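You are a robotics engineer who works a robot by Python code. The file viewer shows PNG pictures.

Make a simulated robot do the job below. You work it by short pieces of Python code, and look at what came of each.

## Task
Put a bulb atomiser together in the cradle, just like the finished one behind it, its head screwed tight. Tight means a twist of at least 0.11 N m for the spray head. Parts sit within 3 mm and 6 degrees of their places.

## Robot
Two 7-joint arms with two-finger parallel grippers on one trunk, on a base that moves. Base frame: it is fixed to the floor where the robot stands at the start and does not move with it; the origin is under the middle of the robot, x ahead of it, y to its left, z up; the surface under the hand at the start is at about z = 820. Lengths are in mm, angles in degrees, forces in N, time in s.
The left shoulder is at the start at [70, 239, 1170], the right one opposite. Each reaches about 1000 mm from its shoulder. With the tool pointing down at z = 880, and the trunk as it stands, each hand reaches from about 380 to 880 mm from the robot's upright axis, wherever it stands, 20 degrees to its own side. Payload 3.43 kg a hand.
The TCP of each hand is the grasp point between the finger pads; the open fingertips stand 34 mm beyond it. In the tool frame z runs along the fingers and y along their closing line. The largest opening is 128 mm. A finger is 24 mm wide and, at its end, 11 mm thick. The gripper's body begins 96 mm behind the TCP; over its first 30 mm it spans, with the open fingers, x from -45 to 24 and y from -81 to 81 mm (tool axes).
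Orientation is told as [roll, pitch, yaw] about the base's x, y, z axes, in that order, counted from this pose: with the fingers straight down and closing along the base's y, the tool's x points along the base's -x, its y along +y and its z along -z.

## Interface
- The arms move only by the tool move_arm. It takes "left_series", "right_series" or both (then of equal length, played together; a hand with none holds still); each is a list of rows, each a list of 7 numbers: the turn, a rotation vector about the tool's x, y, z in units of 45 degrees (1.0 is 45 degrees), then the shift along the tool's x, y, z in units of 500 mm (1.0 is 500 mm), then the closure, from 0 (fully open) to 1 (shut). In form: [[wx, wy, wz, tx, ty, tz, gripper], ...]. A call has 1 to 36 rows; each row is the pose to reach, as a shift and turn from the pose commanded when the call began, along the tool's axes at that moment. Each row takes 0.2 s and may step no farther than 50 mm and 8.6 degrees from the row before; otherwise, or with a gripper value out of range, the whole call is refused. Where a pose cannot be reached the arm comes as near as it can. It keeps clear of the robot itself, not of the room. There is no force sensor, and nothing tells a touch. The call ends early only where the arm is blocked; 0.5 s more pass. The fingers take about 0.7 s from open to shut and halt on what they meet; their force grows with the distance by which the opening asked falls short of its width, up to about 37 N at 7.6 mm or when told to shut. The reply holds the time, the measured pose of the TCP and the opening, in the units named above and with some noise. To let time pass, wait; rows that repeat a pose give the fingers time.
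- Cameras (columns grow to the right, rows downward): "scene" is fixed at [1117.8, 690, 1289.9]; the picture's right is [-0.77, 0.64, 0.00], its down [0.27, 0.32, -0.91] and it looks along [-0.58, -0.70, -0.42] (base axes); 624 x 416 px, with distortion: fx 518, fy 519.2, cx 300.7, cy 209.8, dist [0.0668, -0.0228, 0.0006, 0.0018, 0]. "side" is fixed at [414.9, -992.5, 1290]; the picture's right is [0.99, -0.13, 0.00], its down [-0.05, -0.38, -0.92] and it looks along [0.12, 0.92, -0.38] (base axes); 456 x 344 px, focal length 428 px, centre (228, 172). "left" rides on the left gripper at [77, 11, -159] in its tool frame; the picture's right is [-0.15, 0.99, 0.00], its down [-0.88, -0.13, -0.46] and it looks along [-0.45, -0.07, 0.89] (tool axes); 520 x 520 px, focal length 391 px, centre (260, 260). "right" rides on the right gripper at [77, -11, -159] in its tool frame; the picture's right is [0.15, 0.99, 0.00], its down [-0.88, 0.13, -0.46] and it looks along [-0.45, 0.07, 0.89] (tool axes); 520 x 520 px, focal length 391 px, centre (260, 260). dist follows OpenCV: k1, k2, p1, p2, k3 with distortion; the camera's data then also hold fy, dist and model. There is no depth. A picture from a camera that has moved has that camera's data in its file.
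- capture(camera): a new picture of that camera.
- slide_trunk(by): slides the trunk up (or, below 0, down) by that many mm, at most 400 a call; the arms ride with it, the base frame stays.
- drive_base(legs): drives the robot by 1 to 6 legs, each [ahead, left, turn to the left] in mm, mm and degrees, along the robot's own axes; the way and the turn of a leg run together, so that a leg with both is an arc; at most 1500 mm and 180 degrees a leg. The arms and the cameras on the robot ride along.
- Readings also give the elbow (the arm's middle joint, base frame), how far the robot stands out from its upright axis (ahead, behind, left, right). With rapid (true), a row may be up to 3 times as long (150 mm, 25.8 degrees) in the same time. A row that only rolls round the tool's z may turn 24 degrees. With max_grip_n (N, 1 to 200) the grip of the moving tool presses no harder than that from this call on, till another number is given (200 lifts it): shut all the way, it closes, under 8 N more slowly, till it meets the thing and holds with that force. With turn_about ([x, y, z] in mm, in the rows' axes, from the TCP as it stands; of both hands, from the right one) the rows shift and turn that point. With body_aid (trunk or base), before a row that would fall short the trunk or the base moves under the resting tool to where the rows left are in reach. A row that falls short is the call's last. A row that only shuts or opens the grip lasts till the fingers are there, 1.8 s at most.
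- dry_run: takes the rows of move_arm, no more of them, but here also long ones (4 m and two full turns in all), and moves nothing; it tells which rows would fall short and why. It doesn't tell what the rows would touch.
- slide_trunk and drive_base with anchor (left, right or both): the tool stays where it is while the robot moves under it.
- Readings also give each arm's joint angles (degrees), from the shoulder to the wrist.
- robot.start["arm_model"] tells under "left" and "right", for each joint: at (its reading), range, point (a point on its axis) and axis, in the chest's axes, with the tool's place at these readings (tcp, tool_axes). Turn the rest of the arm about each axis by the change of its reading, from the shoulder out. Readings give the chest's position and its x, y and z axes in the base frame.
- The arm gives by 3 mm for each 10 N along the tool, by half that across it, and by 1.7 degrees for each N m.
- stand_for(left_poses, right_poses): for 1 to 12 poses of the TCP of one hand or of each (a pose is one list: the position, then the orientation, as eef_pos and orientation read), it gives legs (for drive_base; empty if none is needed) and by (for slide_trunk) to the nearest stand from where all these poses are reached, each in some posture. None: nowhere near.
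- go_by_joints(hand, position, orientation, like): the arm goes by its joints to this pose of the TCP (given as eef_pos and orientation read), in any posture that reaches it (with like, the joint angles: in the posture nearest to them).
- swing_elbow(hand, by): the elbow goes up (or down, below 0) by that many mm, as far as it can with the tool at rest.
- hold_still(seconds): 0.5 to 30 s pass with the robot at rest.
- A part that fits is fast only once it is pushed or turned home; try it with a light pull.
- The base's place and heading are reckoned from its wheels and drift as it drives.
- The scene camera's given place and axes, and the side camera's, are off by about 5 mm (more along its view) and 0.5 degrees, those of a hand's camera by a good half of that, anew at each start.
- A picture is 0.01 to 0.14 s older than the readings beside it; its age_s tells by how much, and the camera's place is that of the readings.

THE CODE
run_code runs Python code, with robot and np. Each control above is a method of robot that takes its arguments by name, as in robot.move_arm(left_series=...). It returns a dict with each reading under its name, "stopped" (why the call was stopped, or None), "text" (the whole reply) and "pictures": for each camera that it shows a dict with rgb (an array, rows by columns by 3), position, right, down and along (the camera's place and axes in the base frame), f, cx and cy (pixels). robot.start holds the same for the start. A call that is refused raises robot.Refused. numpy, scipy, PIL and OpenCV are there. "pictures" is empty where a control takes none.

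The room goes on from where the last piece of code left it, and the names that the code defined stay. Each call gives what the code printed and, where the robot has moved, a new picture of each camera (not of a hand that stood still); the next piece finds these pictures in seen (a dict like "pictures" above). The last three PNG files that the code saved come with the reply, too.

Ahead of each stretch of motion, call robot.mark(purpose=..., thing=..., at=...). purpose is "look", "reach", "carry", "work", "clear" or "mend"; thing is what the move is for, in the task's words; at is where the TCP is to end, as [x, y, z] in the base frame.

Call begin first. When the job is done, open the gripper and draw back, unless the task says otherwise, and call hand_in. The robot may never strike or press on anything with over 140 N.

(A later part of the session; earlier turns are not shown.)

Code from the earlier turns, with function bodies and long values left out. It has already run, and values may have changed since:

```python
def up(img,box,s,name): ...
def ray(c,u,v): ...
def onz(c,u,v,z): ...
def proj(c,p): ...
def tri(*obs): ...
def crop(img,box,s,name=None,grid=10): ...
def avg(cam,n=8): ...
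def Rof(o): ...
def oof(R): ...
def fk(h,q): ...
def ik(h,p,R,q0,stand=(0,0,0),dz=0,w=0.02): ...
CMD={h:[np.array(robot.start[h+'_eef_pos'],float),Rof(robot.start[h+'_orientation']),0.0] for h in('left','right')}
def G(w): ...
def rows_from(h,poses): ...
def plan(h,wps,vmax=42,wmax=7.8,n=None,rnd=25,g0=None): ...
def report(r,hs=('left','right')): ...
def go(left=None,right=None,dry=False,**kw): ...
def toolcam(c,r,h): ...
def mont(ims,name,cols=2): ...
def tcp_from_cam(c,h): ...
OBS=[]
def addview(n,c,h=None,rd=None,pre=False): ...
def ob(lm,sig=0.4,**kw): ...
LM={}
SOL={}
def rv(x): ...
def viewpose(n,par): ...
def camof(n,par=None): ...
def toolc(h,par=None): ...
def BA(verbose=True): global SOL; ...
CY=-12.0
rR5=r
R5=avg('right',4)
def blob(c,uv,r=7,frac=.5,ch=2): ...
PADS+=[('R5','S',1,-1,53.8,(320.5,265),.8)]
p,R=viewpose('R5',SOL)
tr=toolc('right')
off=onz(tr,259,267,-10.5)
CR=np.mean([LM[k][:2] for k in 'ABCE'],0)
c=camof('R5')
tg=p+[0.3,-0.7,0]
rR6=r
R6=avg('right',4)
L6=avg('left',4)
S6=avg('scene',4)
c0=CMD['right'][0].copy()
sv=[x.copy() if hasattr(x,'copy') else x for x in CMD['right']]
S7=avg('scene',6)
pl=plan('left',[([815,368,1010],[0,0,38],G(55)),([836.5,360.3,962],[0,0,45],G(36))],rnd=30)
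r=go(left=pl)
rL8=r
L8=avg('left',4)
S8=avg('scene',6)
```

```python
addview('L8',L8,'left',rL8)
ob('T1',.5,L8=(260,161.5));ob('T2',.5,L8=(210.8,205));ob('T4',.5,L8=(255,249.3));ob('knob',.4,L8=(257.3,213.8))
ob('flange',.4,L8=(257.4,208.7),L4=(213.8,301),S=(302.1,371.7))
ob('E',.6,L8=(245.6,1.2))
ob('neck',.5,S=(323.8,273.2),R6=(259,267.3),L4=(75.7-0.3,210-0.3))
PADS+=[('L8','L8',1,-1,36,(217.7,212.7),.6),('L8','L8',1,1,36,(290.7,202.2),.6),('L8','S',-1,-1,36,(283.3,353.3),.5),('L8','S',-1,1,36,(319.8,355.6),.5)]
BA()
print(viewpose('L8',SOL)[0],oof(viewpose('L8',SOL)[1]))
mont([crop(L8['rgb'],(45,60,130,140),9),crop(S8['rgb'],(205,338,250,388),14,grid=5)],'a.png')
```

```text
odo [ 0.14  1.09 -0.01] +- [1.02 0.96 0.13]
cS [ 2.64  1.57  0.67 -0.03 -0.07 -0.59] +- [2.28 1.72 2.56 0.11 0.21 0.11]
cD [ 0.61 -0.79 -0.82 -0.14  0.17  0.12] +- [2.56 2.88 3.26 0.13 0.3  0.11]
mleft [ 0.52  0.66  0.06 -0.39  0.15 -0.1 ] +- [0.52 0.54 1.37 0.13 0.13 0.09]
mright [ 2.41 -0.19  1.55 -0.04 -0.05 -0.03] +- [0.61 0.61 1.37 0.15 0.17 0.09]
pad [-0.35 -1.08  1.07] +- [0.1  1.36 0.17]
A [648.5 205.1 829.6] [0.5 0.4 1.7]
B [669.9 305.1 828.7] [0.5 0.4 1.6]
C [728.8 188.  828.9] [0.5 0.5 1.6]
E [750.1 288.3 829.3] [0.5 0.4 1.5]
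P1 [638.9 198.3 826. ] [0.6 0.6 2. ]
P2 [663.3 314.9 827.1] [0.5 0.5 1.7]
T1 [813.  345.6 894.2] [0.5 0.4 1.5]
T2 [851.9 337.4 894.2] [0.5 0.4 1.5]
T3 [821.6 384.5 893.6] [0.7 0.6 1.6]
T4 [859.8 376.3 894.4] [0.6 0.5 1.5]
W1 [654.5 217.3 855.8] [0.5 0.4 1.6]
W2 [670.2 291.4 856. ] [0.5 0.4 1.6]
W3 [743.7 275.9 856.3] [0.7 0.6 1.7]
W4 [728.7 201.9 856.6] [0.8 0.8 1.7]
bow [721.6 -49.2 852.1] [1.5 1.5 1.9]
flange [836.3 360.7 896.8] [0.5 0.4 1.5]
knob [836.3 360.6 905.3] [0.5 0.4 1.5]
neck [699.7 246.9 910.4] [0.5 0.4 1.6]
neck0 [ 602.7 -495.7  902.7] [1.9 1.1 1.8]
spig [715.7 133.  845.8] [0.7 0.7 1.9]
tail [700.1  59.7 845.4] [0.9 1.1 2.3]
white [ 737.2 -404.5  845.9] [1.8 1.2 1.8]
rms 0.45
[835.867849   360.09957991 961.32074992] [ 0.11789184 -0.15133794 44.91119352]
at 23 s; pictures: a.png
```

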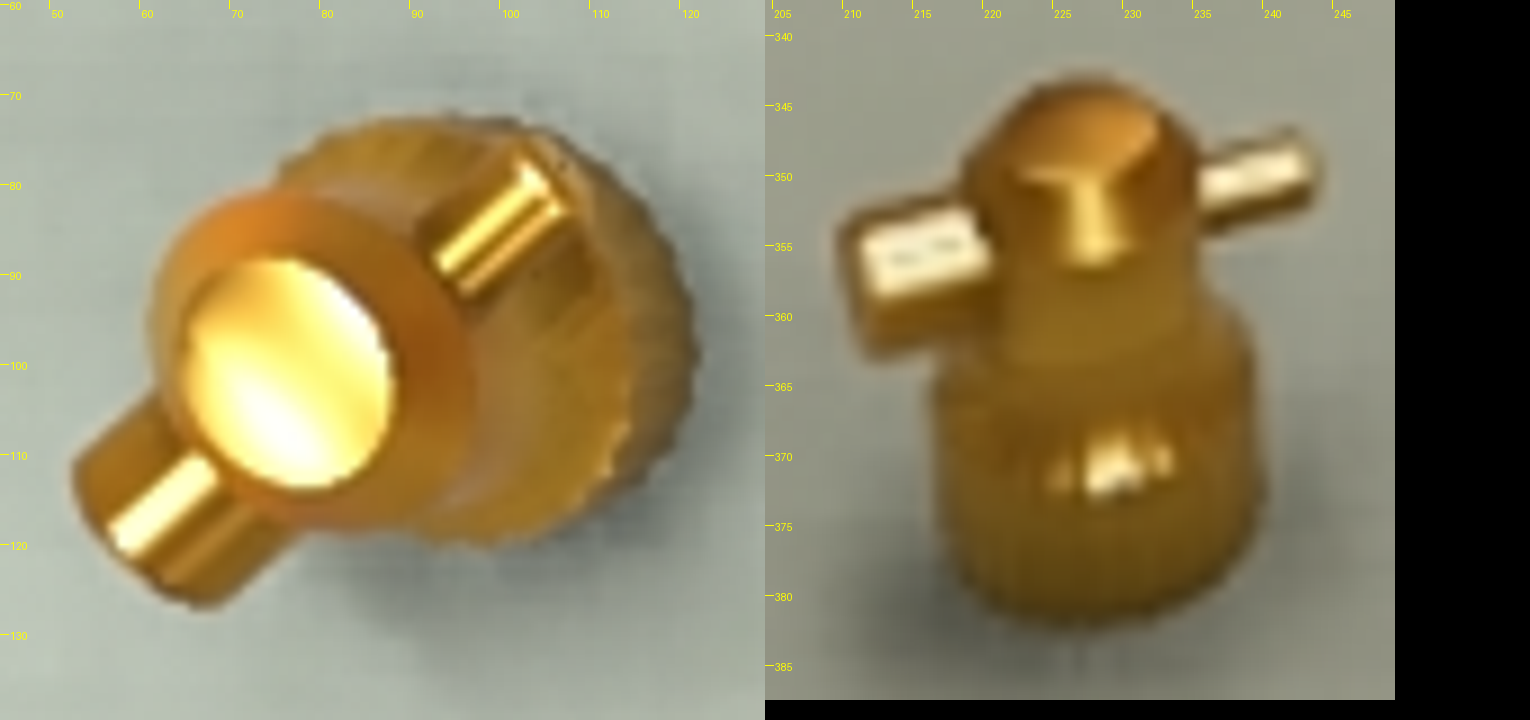

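```python
p,R=viewpose('L8',SOL); CMD['left'][0]=p.copy()
tg=np.array([836.3,360.6,930.3])
pl=plan('left',[(tg,[0,0,45],G(26))],vmax=13)
pl+=[(pl[-1][0],pl[-1][1],1.0)]
r=go(left=pl,max_grip_n=15); rL9=r
L9=avg('left',4);S9=avg('scene',6)
print(tcp_from_cam(L9,'left'))
mont([crop(L9['rgb'],(200,150,320,290),6),crop(S9['rgb'],(270,340,340,410),12,grid=5)],'a.png')
```

```text
t 25.3 stopped None
left [836.6, 360.7, 931.3] [0.3, 0.0, 44.9] w 10.9 cmd [836.3 360.6 930.3] [ 0.  0. 45.] q [91.0, 36.2, -91.1, 91.8, 90.6, -89.4, 100.5]
(array([837.4, 361.6, 932.3]), array([1.500e-01, 3.000e-02, 4.493e+01]))
at 25 s; pictures: scene, left, side, a.png
```

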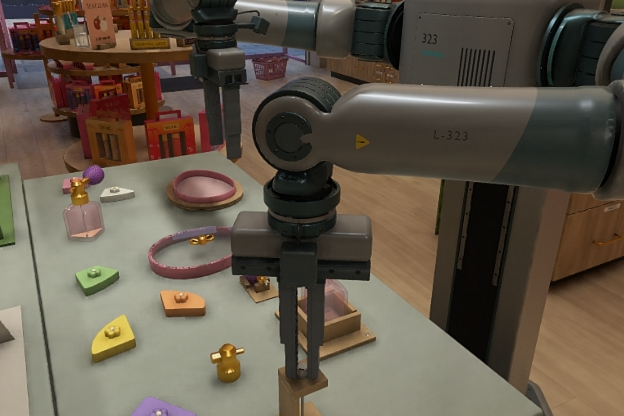

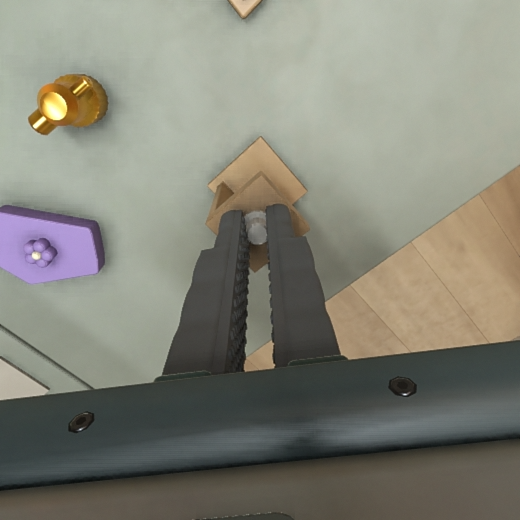

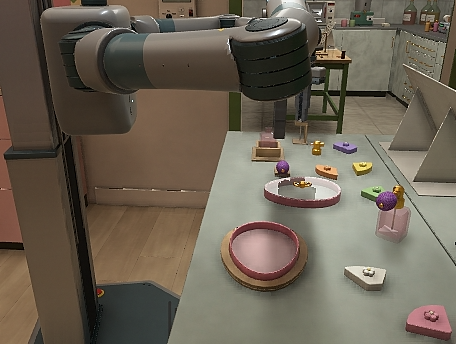

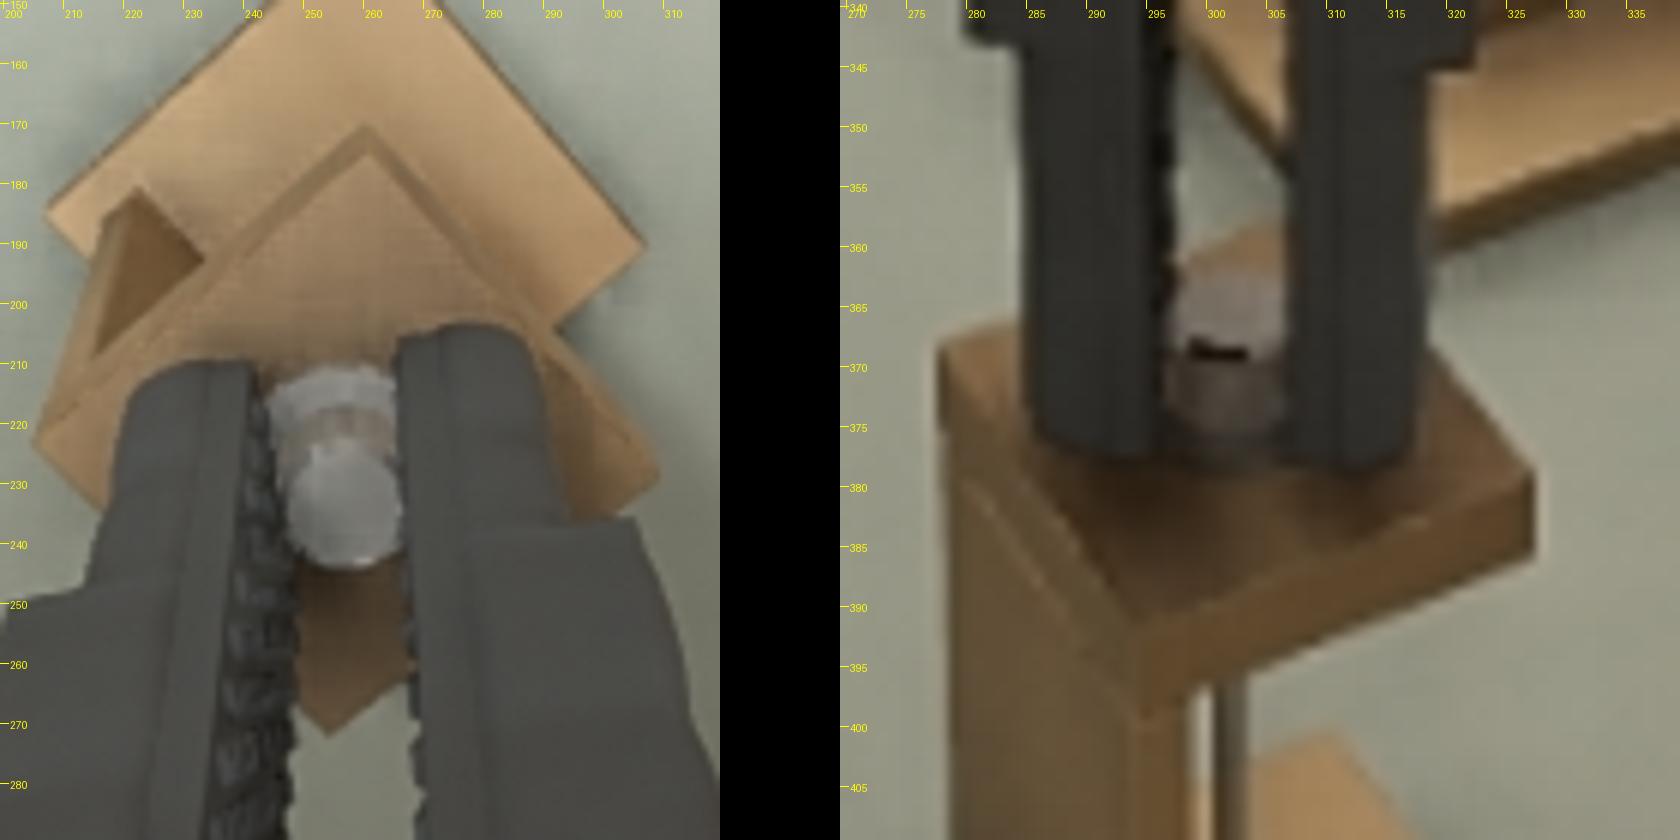

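```python
addview('L9',L9,'left',rL9)
ob('T1',.5,L9=(260.7,174.5));ob('T2',.5,L9=(204.5,223.3));ob('T4',.5,L9=(254.4,272.3));ob('T3',.6,L9=(309.6,229))
ob('E',.8,)
robot.mark(purpose='carry',thing='dip tube into the bottle',at=[699.7,246.9,946])
pl=plan('left',[([836.3,360.6,1033],[0,0,45],1),([699.7,246.9,1030],[0,0,45],1)],vmax=30,rnd=16)
print([x[0].round(0).tolist() for x in pl])
go(left=pl,dry=True)
r=go(left=pl); rL10=r
L10=avg('left',4);S10=avg('scene',6);D10=avg('side',4)
print(tcp_from_cam(L10,'left'))
mont([crop(L10['rgb'],(170,70,350,260),5),crop(S10['rgb'],(280,180,370,300),8)],'a.png')
```

```text
[[836.0, 361.0, 944.0], [836.0, 361.0, 971.0], [836.0, 361.0, 1001.0], [834.0, 359.0, 1027.0], [816.0, 343.0, 1033.0], [793.0, 324.0, 1032.0], [770.0, 305.0, 1032.0], [747.0, 286.0, 1031.0], [724.0, 267.0, 1031.0], [708.0, 254.0, 1030.0], [700.0, 247.0, 1030.0]]
11 rows: every row is in reach
t 28.0 stopped None
left [699.6, 246.6, 1032.0] [0.3, -0.1, 44.9] w 10.9 cmd [ 699.7  246.9 1030. ] [ 0.  0. 45.] q [99.9, 29.8, -85.6, 113.6, 101.4, -95.1, 129.5]
(array([ 700.1,  247.9, 1032.3]), array([ 0.09, -0.11, 44.88]))
at 28 s; pictures: scene, left, side, a.png
```

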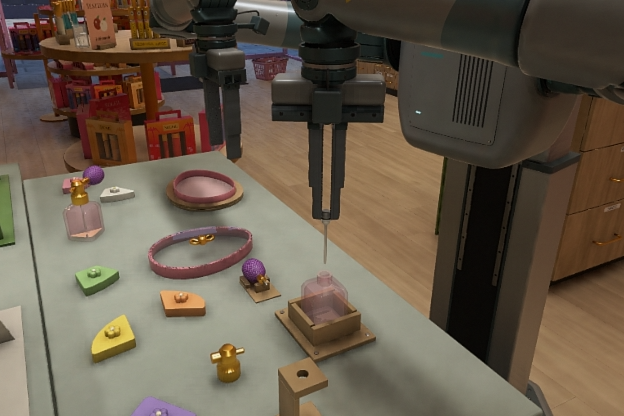

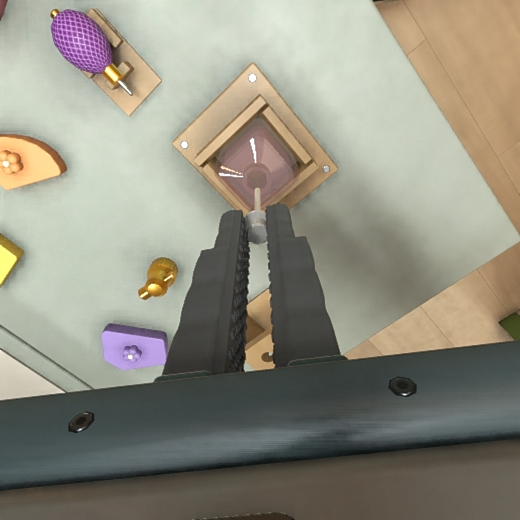

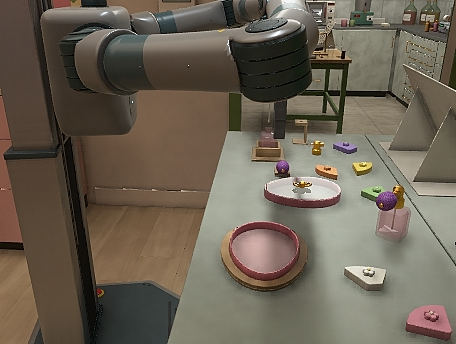

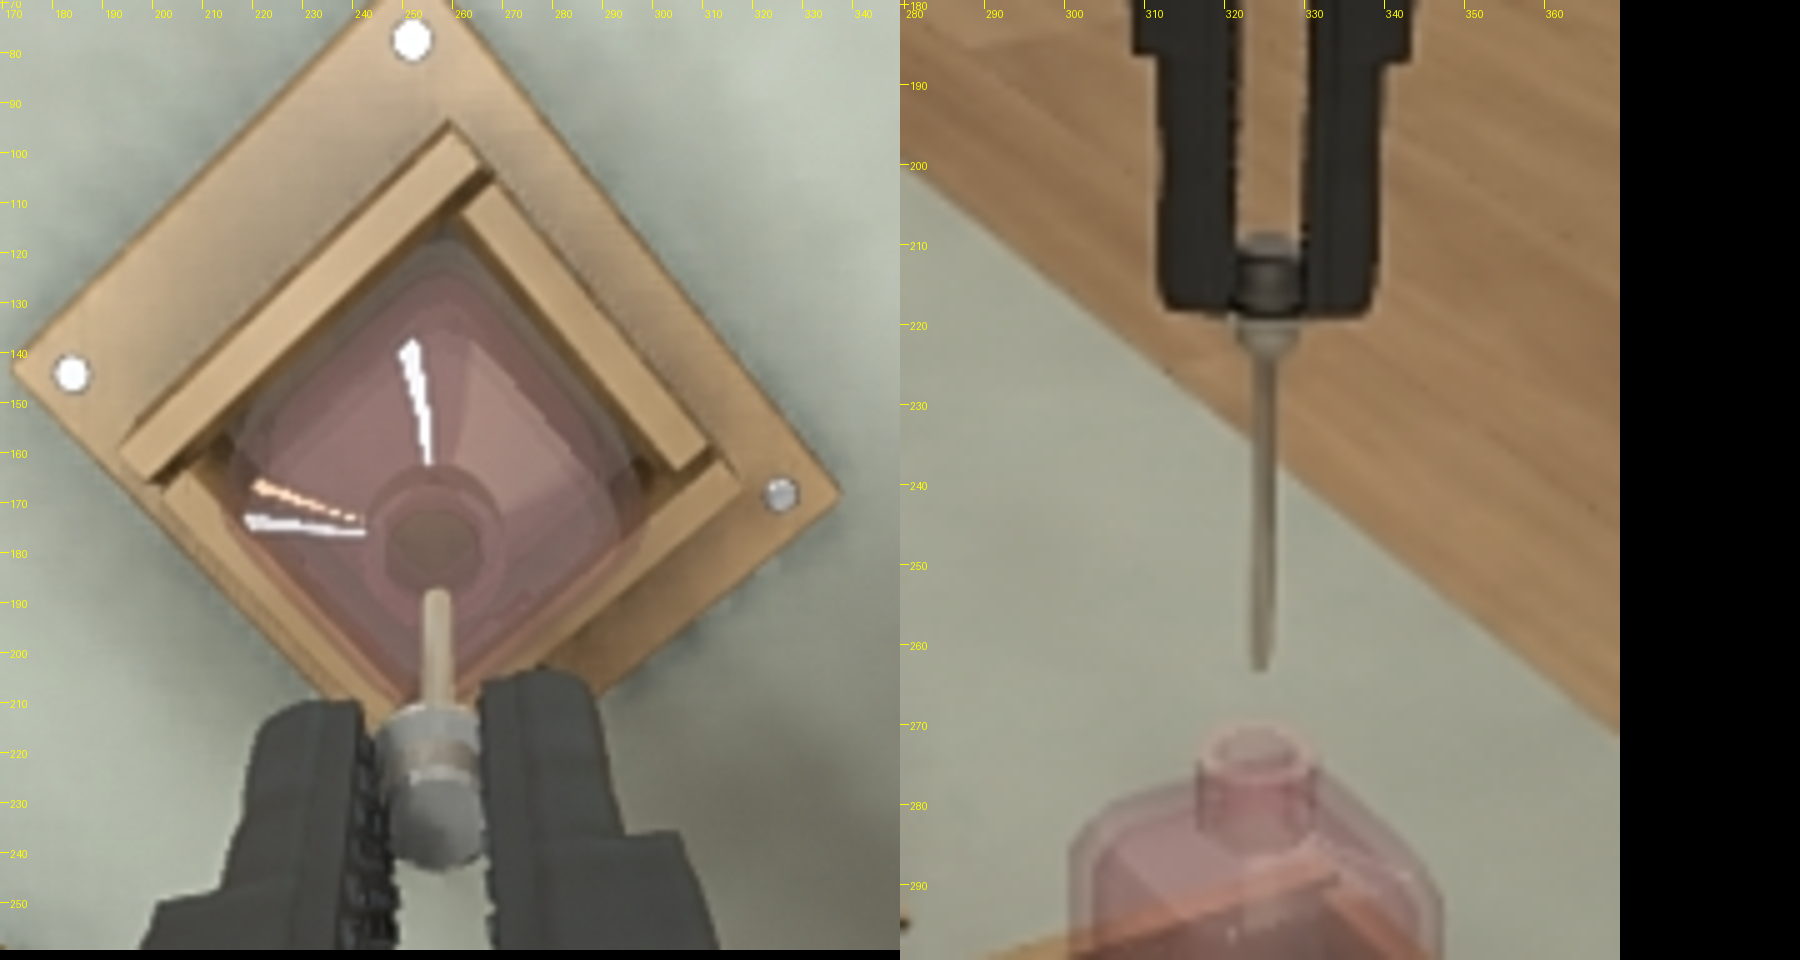

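```python
addview('L10',L10,'left',rL10)
ob('A',.3,L10=blob(L10,(252,77.4),6)); ob('C',.3,L10=blob(L10,(184,144.3),6)); ob('B',.4,L10=(325.7,168.4))
ob('neck',.5,L10=(256.2,180.2)); ob('W1',.6,L10=(259.3,95.8)); ob('W4',.6,L10=(193.3,160)); ob('P2',.6,L10=(338.3,168.5))
ob('tip10',.6,L10=(257,188.8),S=(324.4,262.5))
ob('knob10',.5,L10=(257.5,233.7),S=(325.4,209.8))
ob('knob',.4,L9=(257,234.3))
ob('htop',.5,L8=(76.7,101),S=(227.3,346.7))
PADS+=[('L10','S',-1,-1,10.9,(321.3,218.7),.7),('L10','S',-1,1,10.9,(329.5,219.2),.7)]
BA()
p,R=viewpose('L10',SOL); print(p,oof(R)); print('knob in tool',R.T@(LM['knob10']-p),'tip',R.T@(LM['tip10']-p))
mont([crop(L10['rgb'],(40,0,170,125),6),crop(L9['rgb'],(20,65,120,145),7),crop(L10['rgb'],(130,250,190,305),12,grid=5)],'a.png')
```

```text
odo [0.46 1.28 0.03] +- [0.94 0.91 0.12]
cS [ 2.65  1.43  1.65  0.01 -0.1  -0.59] +- [2.13 1.57 2.28 0.1  0.17 0.1 ]
cD [ 0.38 -1.01 -0.95 -0.13  0.12  0.13] +- [2.53 2.85 3.26 0.13 0.3  0.11]
mleft [ 0.46  0.67  0.25 -0.38  0.14 -0.1 ] +- [0.47 0.46 1.37 0.11 0.11 0.09]
mright [ 2.52 -0.61  1.8  -0.15 -0.12 -0.06] +- [0.59 0.58 1.37 0.15 0.16 0.09]
pad [-0.36 -1.19  0.99] +- [0.1  1.36 0.16]
A [648.9 205.2 829.7] [0.4 0.4 1.6]
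B [670.1 305.2 828.8] [0.4 0.4 1.5]
C [729.3 188.1 829.1] [0.4 0.4 1.6]
E [750.4 288.5 829.5] [0.4 0.4 1.5]
P1 [639.3 198.5 826.1] [0.5 0.5 1.9]
P2 [663.5 315.1 827.3] [0.5 0.4 1.6]
T1 [813.2 345.8 894.6] [0.4 0.4 1.5]
T2 [852.1 337.5 894.5] [0.5 0.4 1.5]
T3 [821.5 384.9 894. ] [0.5 0.4 1.5]
T4 [860.1 376.4 894.8] [0.5 0.4 1.5]
W1 [654.9 217.4 855.8] [0.4 0.4 1.6]
W2 [670.4 291.5 856.1] [0.4 0.4 1.6]
W3 [744.  276.1 856.5] [0.6 0.6 1.7]
W4 [728.9 202.2 856.7] [0.6 0.5 1.7]
bow [722.4 -48.5 852.3] [1.4 1.5 1.9]
flange [836.6 360.9 897.1] [0.4 0.4 1.5]
htop [855.5 239.1 864.3] [0.5 0.6 1.7]
knob [836.7 360.9 905.6] [0.4 0.4 1.5]
knob10 [ 699.5  247.4 1007.8] [0.5 0.5 1.5]
neck [699.7 246.9 910.4] [0.4 0.4 1.5]
neck0 [ 603.7 -495.6  902.6] [1.8 1.  1.8]
spig [716.  133.2 845.9] [0.7 0.7 1.9]
tail [700.5  60.  845.6] [0.9 1.  2.3]
tip10 [699.7 247.6 928.8] [0.5 0.5 1.6]
white [ 738.2 -404.1  845.9] [1.7 1.2 1.8]
res ('neck', 'L4', array([ 75.4, 209.7]), 0.5) [-1.8 -2.5]
rms 0.48
[ 699.85011222  247.35630129 1032.09987936] [ 0.18863617 -0.08783656 44.87383893]
knob in tool [ 0.24524931  0.20608576 24.32358167] tip [ 1.29612792e-01 -9.48196754e-02  1.03295207e+02]
at 28 s; pictures: a.png
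```

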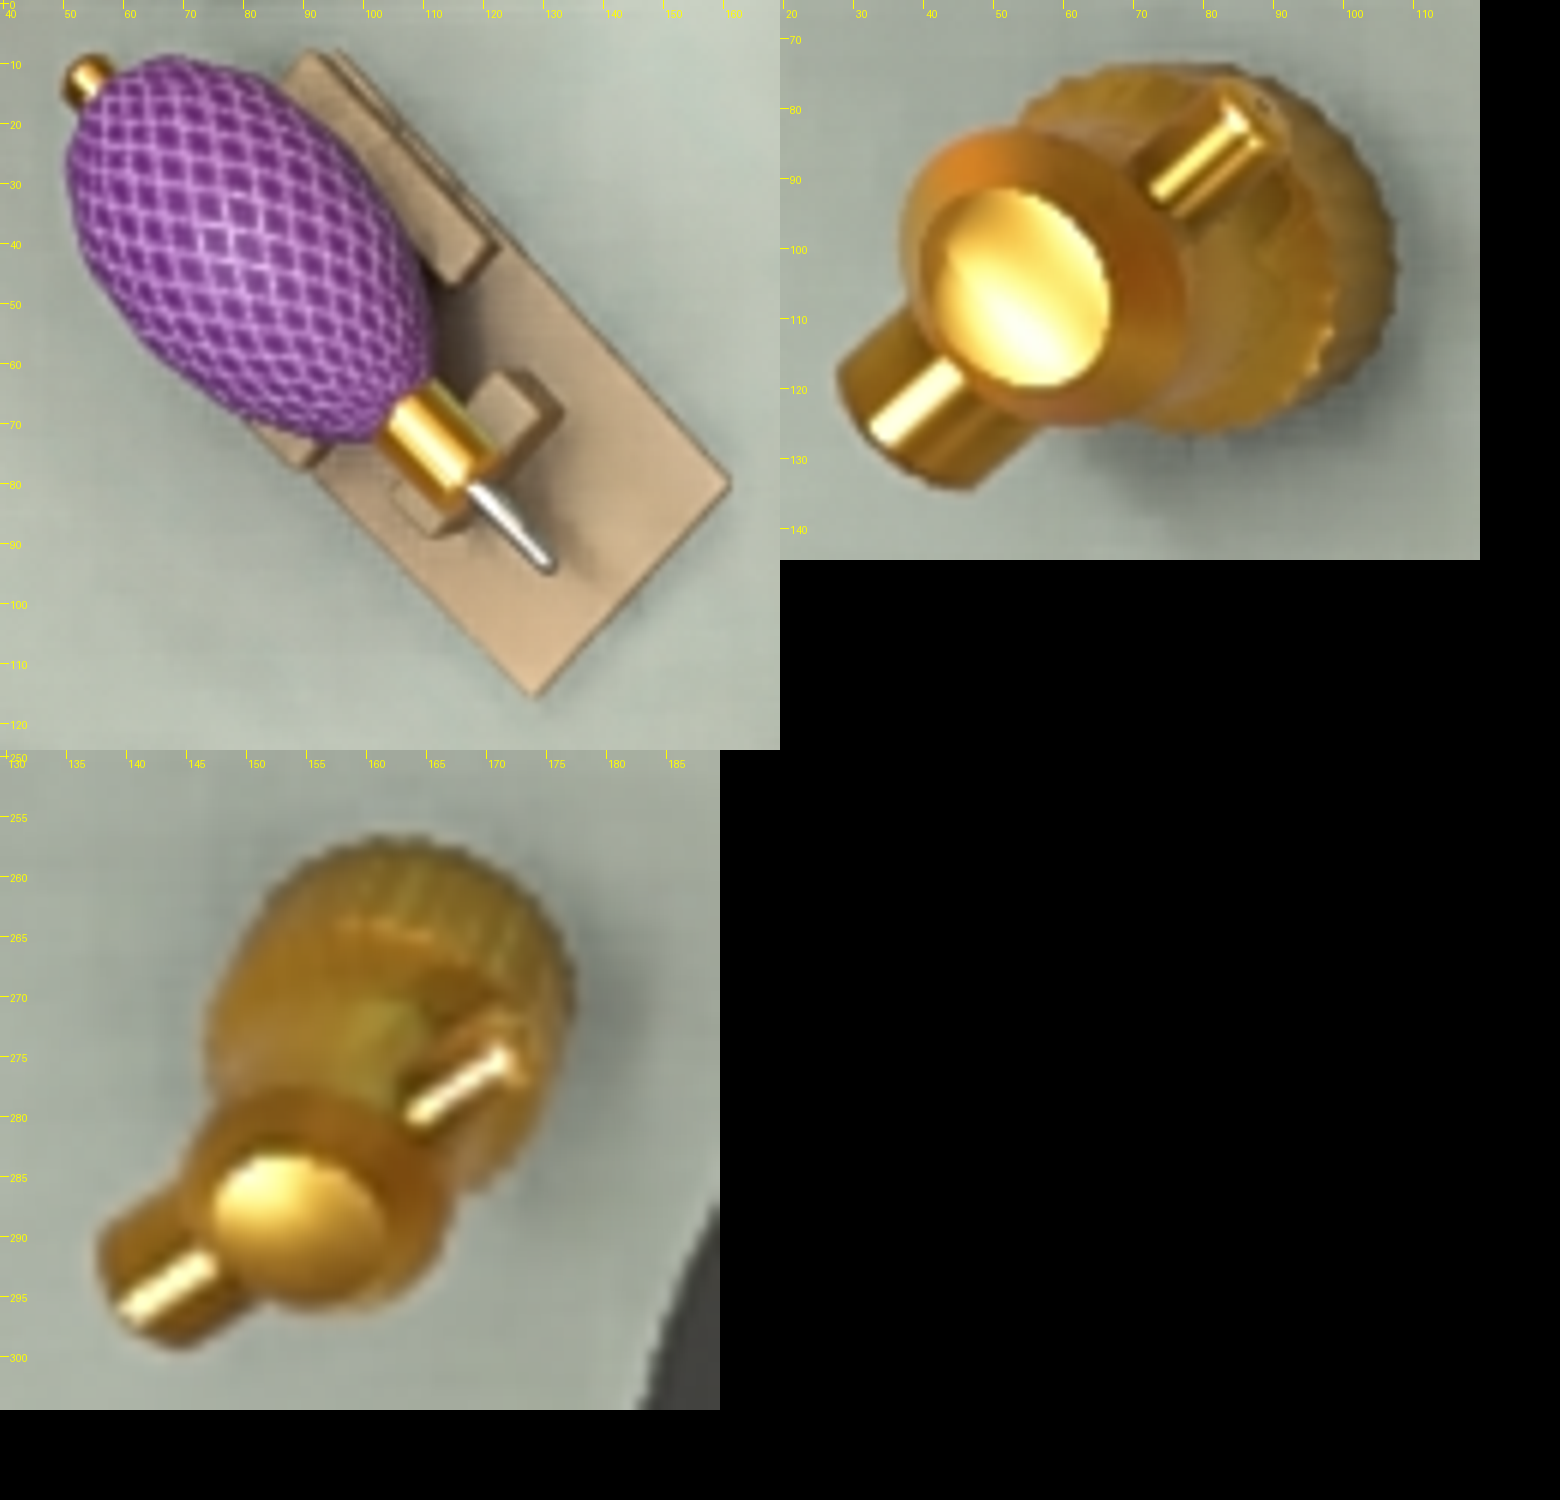

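```python
OBS[:]=[o for o in OBS if not(o[0]=='neck' and o[1]=='L4')]
ob('htop',.5,L9=(53.8,105.3),L10=(154.4,288.7)); ob('spig',.5,L10=(131.7,94.6)); ob('tail',.8,L10=(52.8,12.3))
CMD['left'][0]=p.copy()
tg=p+[0.1,-0.5,0]
pl=plan('left',[([tg[0],tg[1],956],[0,0,45],1)],vmax=20)[:-1]
pl+=[(np.array([tg[0],tg[1],z]),np.array([0,0,45.]),1) for z in(954,949,945.5,943)]
print([round(x[0][2],1) for x in pl])
r=go(left=pl); rL11=r
L11=avg('left',4);S11=avg('scene',6)
print(tcp_from_cam(L11,'left'))
mont([crop(L11['rgb'],(190,150,330,290),6),crop(S11['rgb'],(295,245,355,315),12,grid=5)],'a.png')
```

```text
[np.float64(1024.3), np.float64(1008.7), np.float64(991.5), np.float64(974.4), np.float64(962.1), np.float64(954.0), np.float64(949.0), np.float64(945.5), np.float64(943.0)]
t 30.0 stopped None
left [700.4, 245.8, 947.5] [0.2, -0.1, 44.9] w 10.9 cmd [700.  246.9 943. ] [ 0.  0. 45.] q [93.1, 30.0, -90.8, 115.3, 92.6, -89.7, 130.1]
(array([700.3, 247.5, 946.6]), array([ 0.2 , -0.07, 44.89]))
at 30 s; pictures: scene, left, side, a.png
```

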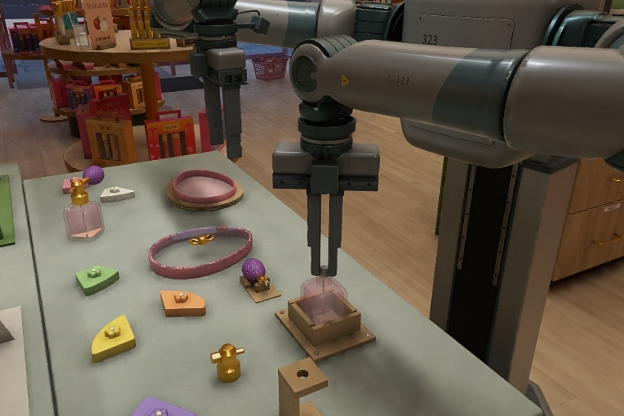

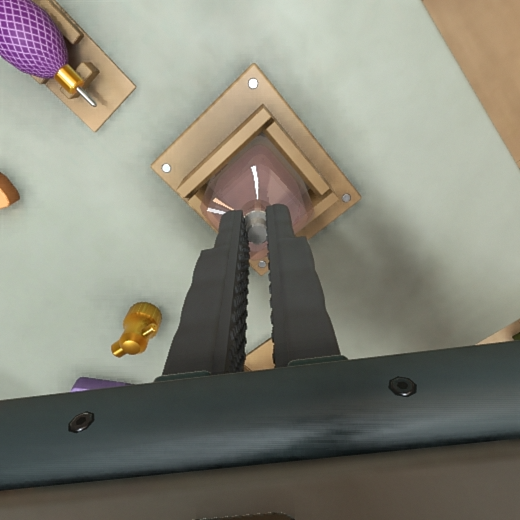

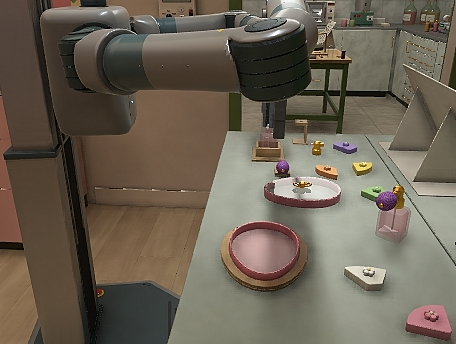

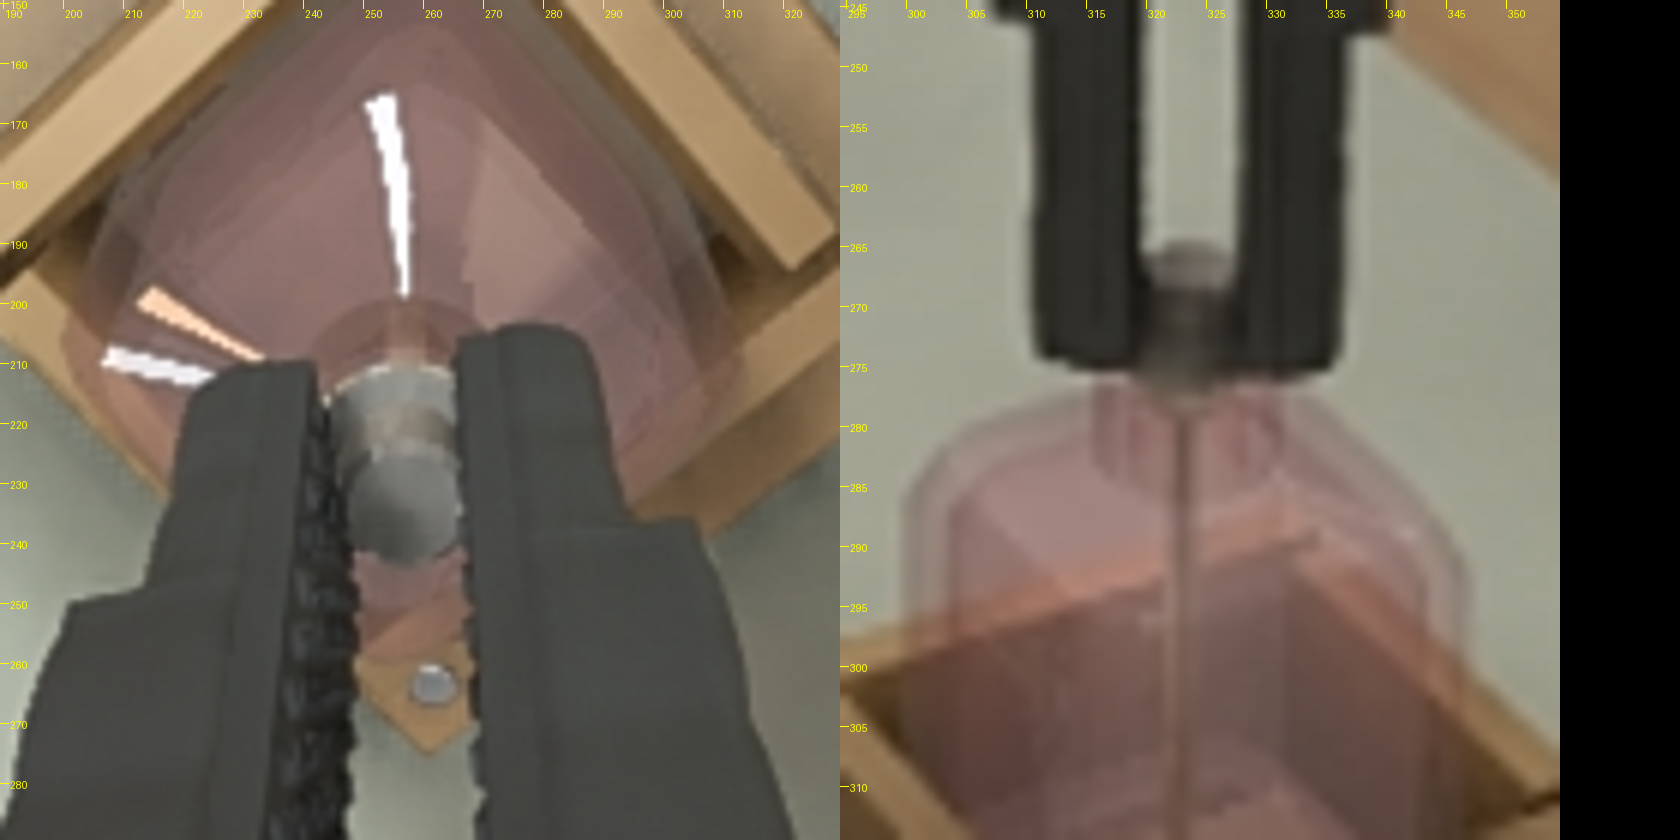

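```python
addview('L11',L11,'left',rL11)
ob('A',.3,L11=blob(L11,(253,83),8)); ob('C',.3,L11=blob(L11,(166,168),7)); ob('B',.4,L11=blob(L11,(346,197),6)); ob('E',.4,L11=(261.7,263.5))
ob('knob11',.5,L11=(257,233.7),S=(323.3,266.6))
BA(False)
p,R=viewpose('L11',SOL); print(p,oof(R)); print(LM['knob11'],LM['neck'],LM['knob'],LM['T1'],LM['T4'],'knob in tool',R.T@(LM['knob11']-p))
mont([crop(L11['rgb'],(0,0,145,140),6),crop(L11['rgb'],(100,295,170,365),12,grid=5)],'a.png')
mont([crop(S7['rgb'],(305,260,345,300),20,grid=5),crop(S11['rgb'],(305,260,345,300),20,grid=5)],'b.png')
```

```text
rms 0.45
[700.30232738 246.40021615 946.76734159] [ 0.19468017 -0.07878062 44.90939955]
[700.19108212 246.34592093 922.07769273] [699.16496788 246.75899272 911.15853665] [836.61912179 360.88984175 905.64084774] [813.14103478 345.84324843 894.56533965] [860.11962145 376.48410223 894.70549384] knob in tool [ 0.151066   -0.04380557 24.68945816]
at 30 s; pictures: a.png, b.png
```

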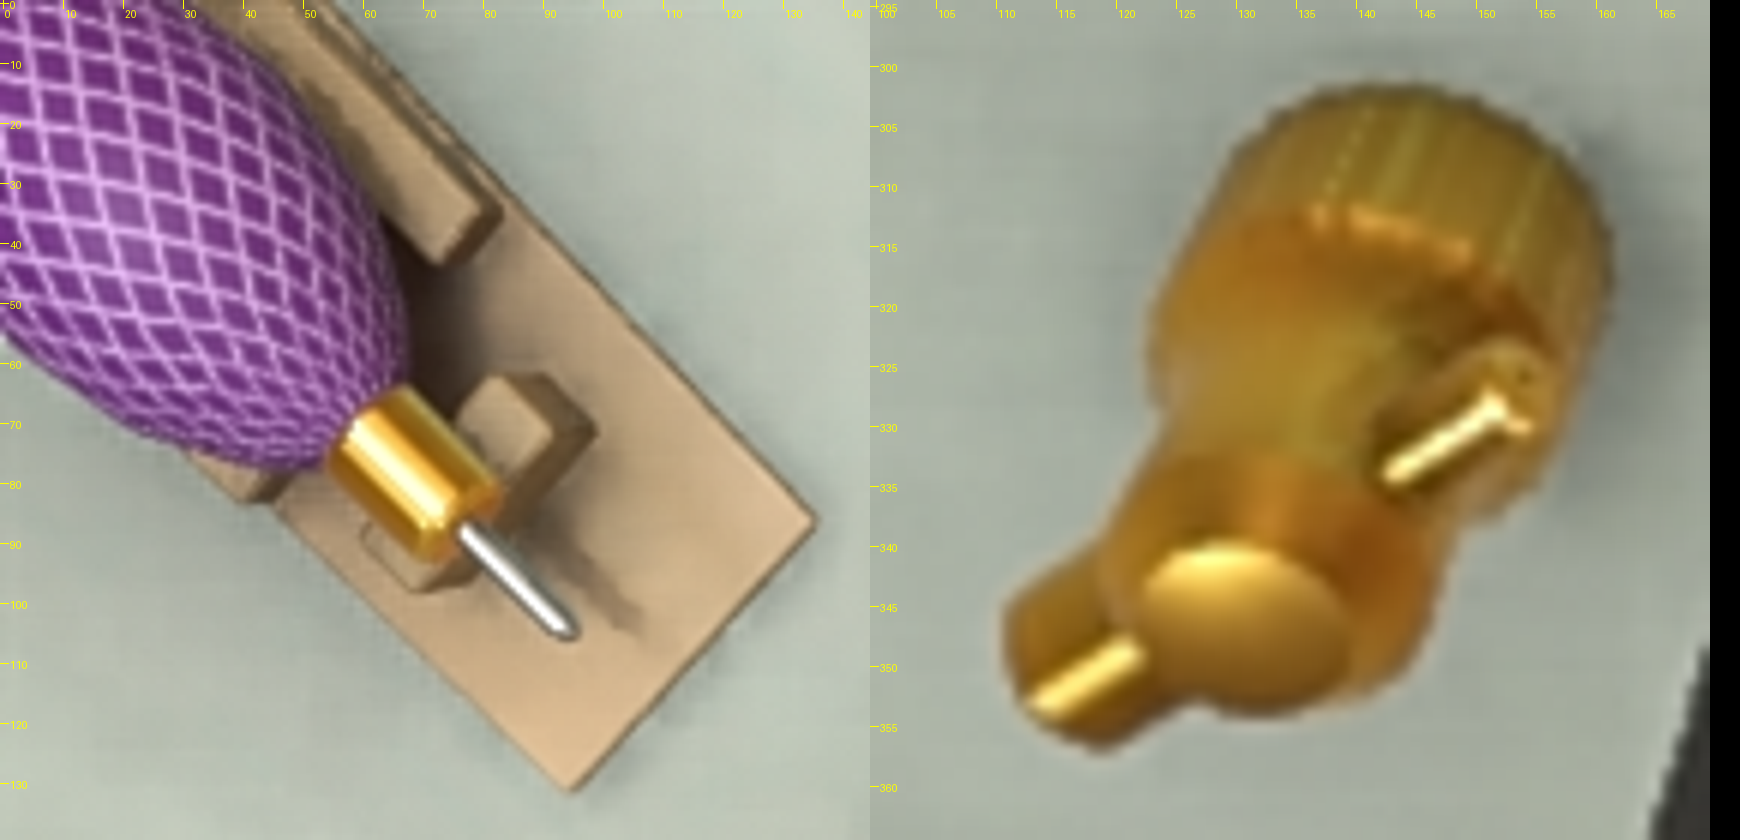

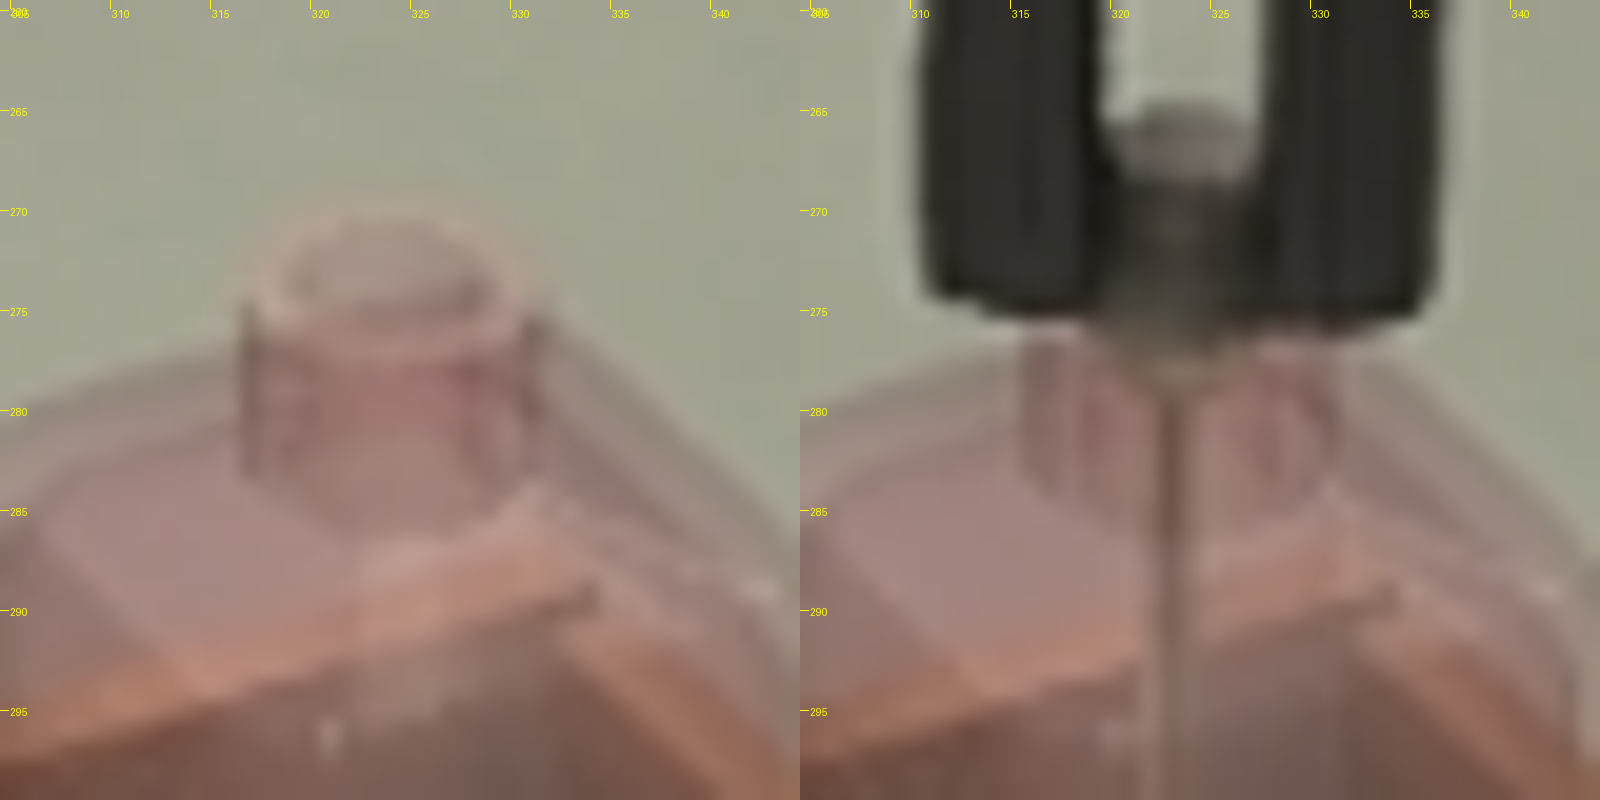

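```python
ob('htop',.5,L11=(130.8,347)); ob('spig',.5,L11=(95.2,105.3))
ob('BP1',.5,L11=(135.6,86.3),L10=(161.3,80),S=(280.5,294.2),L0=(180,300.3)); ob('BP2',.5,L11=(94.5,131.8),L10=(128.6,115.8),S=(256,301.7),L0=(180.3,326.2))
ob('noz',.8,L11=(154,326),L9=(88.2,79.2),S=(243.3,349.5))
ob('sock',1.2,L8=(59,118.5),L11=(114.3,350.3),S=(210.8,358),L9=(36,126))
BA(False)
for k in('htop','noz','sock','spig','tail','BP1','BP2'): print(k,LM[k].round(1))
d=LM['sock']-LM['noz']; HY=float(np.degrees(np.arctan2(d[1],d[0]))); print('head yaw',HY)
H0=LM['htop'].copy()
c0=CMD['left'][0].copy()
robot.mark(purpose='clear',thing='dip tube',at=[700,247,975])
pl=[(c0+[0,0,3],np.array([0,0,45.]),G(26))]*2
sv=list(CMD['left']); CMD['left'][0]=c0+[0,0,3]
pl+=plan('left',[([c0[0],c0[1],972],[0,0,45],G(30))],g0=G(26),vmax=20)
CMD['left']=sv
r=go(left=pl); rL12=r; L12=avg('left',3); S12=avg('scene',6)
robot.mark(purpose='reach',thing='spray head',at=[H0[0],H0[1],856])
pl=plan('left',[([770,243,968],[0,0,18],G(42)),([H0[0],H0[1],905],[0,0,HY],G(54))],rnd=30)
r=go(left=pl); rL13=r
L13=avg('left',4);S13=avg('scene',6)
print(tcp_from_cam(L13,'left'))
mont([crop(L13['rgb'],(200,150,320,280),7),crop(S12['rgb'],(295,245,355,315),12,grid=5)],'a.png')
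```

```text
rms 0.45
htop [855.5 238.8 863.7]
noz [835.5 245.1 853.2]
sock [875.7 231.4 853.2]
spig [716.4 134.  845.9]
tail [700.9  59.9 845.4]
BP1 [696.7 144.6 822.9]
BP2 [738.9 135.9 823.8]
head yaw -18.73870589846616
t 31.6 stopped None
left [699.3, 246.3, 972.5] [0.2, -0.1, 44.9] w 30.0 cmd [700.  246.9 972. ] [ 0.  0. 45.] q [95.1, 30.1, -89.2, 115.3, 95.3, -91.3, 130.3]
t 34.4 stopped None
left [855.8, 238.2, 905.1] [-0.2, 0.0, -18.9] w 53.8 cmd [855.5 238.8 905. ] [  0.    0.  -18.7] q [88.5, 21.4, -90.8, 82.5, 88.7, -88.2, 42.3]
(array([857.4, 239.2, 904.5]), array([ -0.18,   0.07, -18.77]))
at 34 s; pictures: scene, left, side, a.png
```

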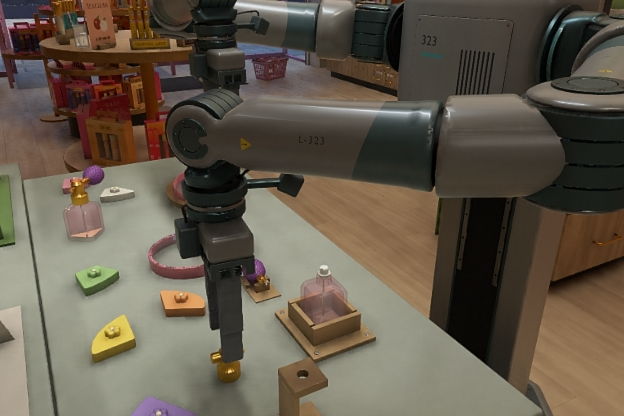

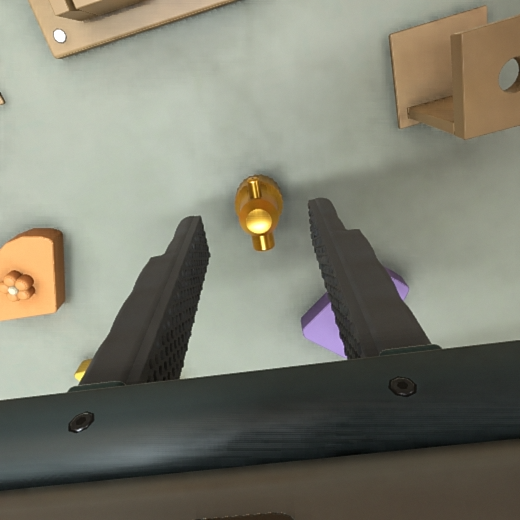

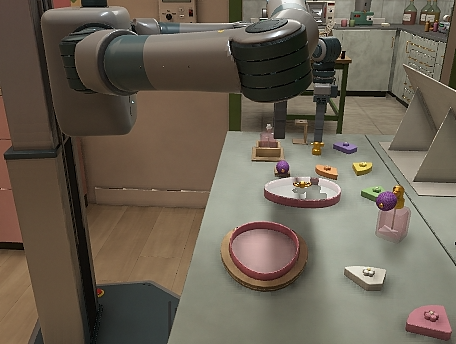

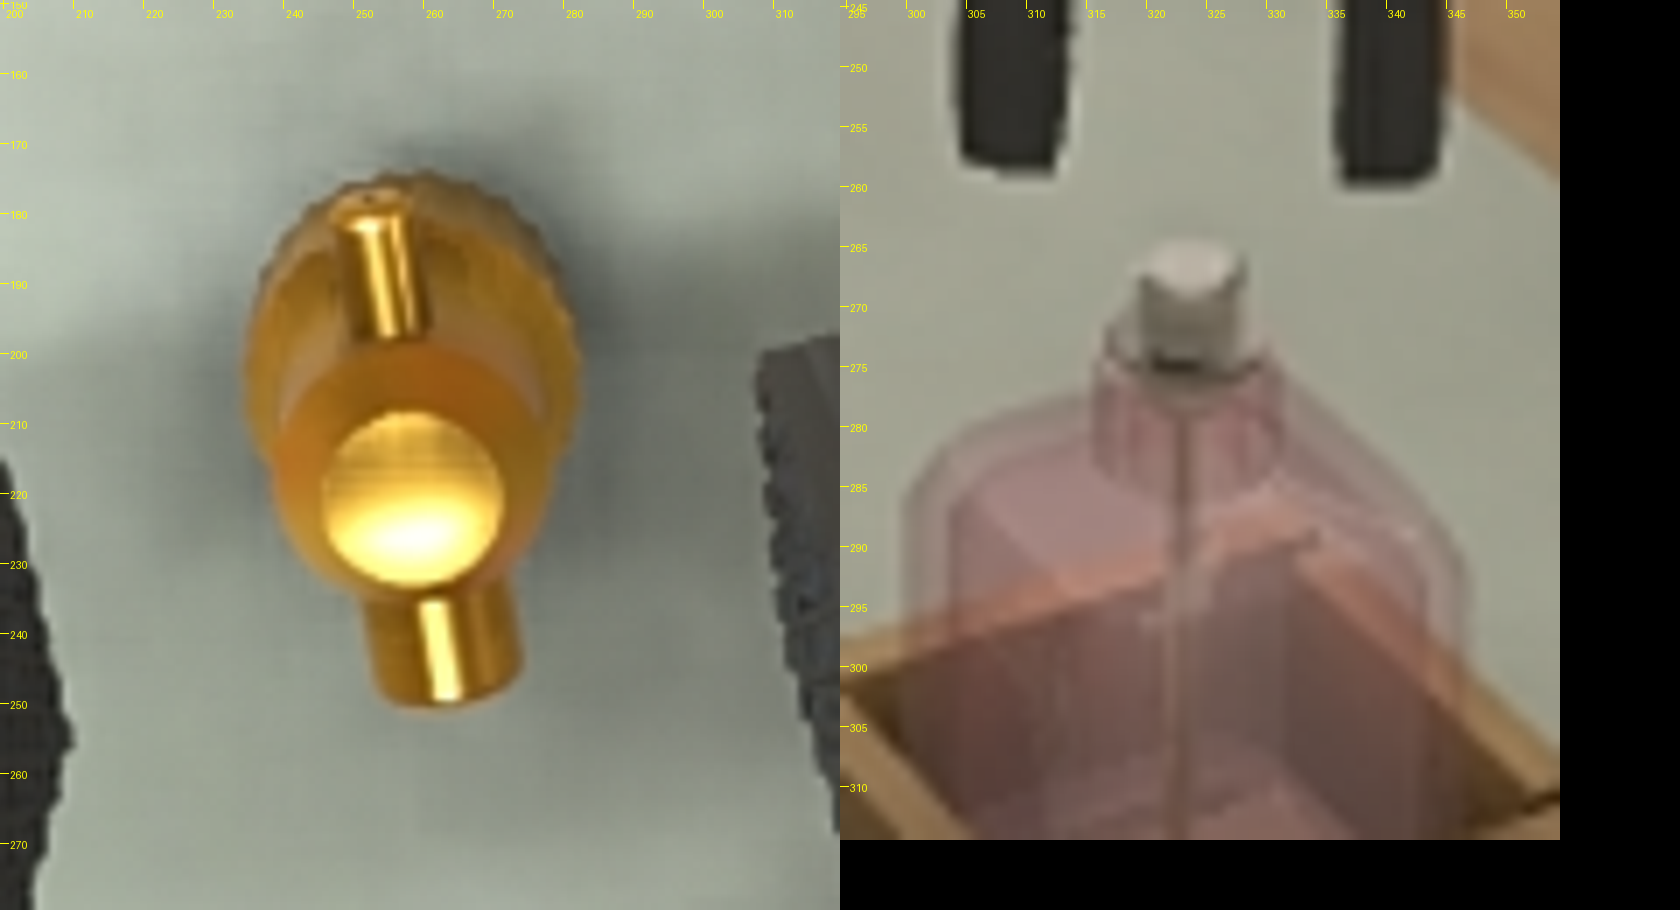

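```python
addview('L13',L13,'left',rL13); addview('L12',L12,'left',rL12)
ob('C',.3,L13=blob(L13,(59.5,36),10)); ob('htop',.4,L13=(258.4,220.5)); ob('noz',.5,L13=(252.2,177.8))
mont([crop(L13['rgb'],(380,0,520,145),5),crop(L12['rgb'],(210,160,300,250),8)],'a.png')
crop(L12['rgb'],(140,50,380,270),5,'b.png')
for k in 'ABCE': print(k,proj(camof('L12'),LM[k]).round(1))
print(proj(camof('L13'),LM['T1']),proj(camof('L13'),LM['T2']))
```

```text
A [251.7  81.9]
B [338.  187.9]
C [171.7 160.2]
E [260.7 250.4]
[457.86983502  33.6098443 ] [461.61196223 139.23843749]
at 34 s; pictures: a.png, b.png
```

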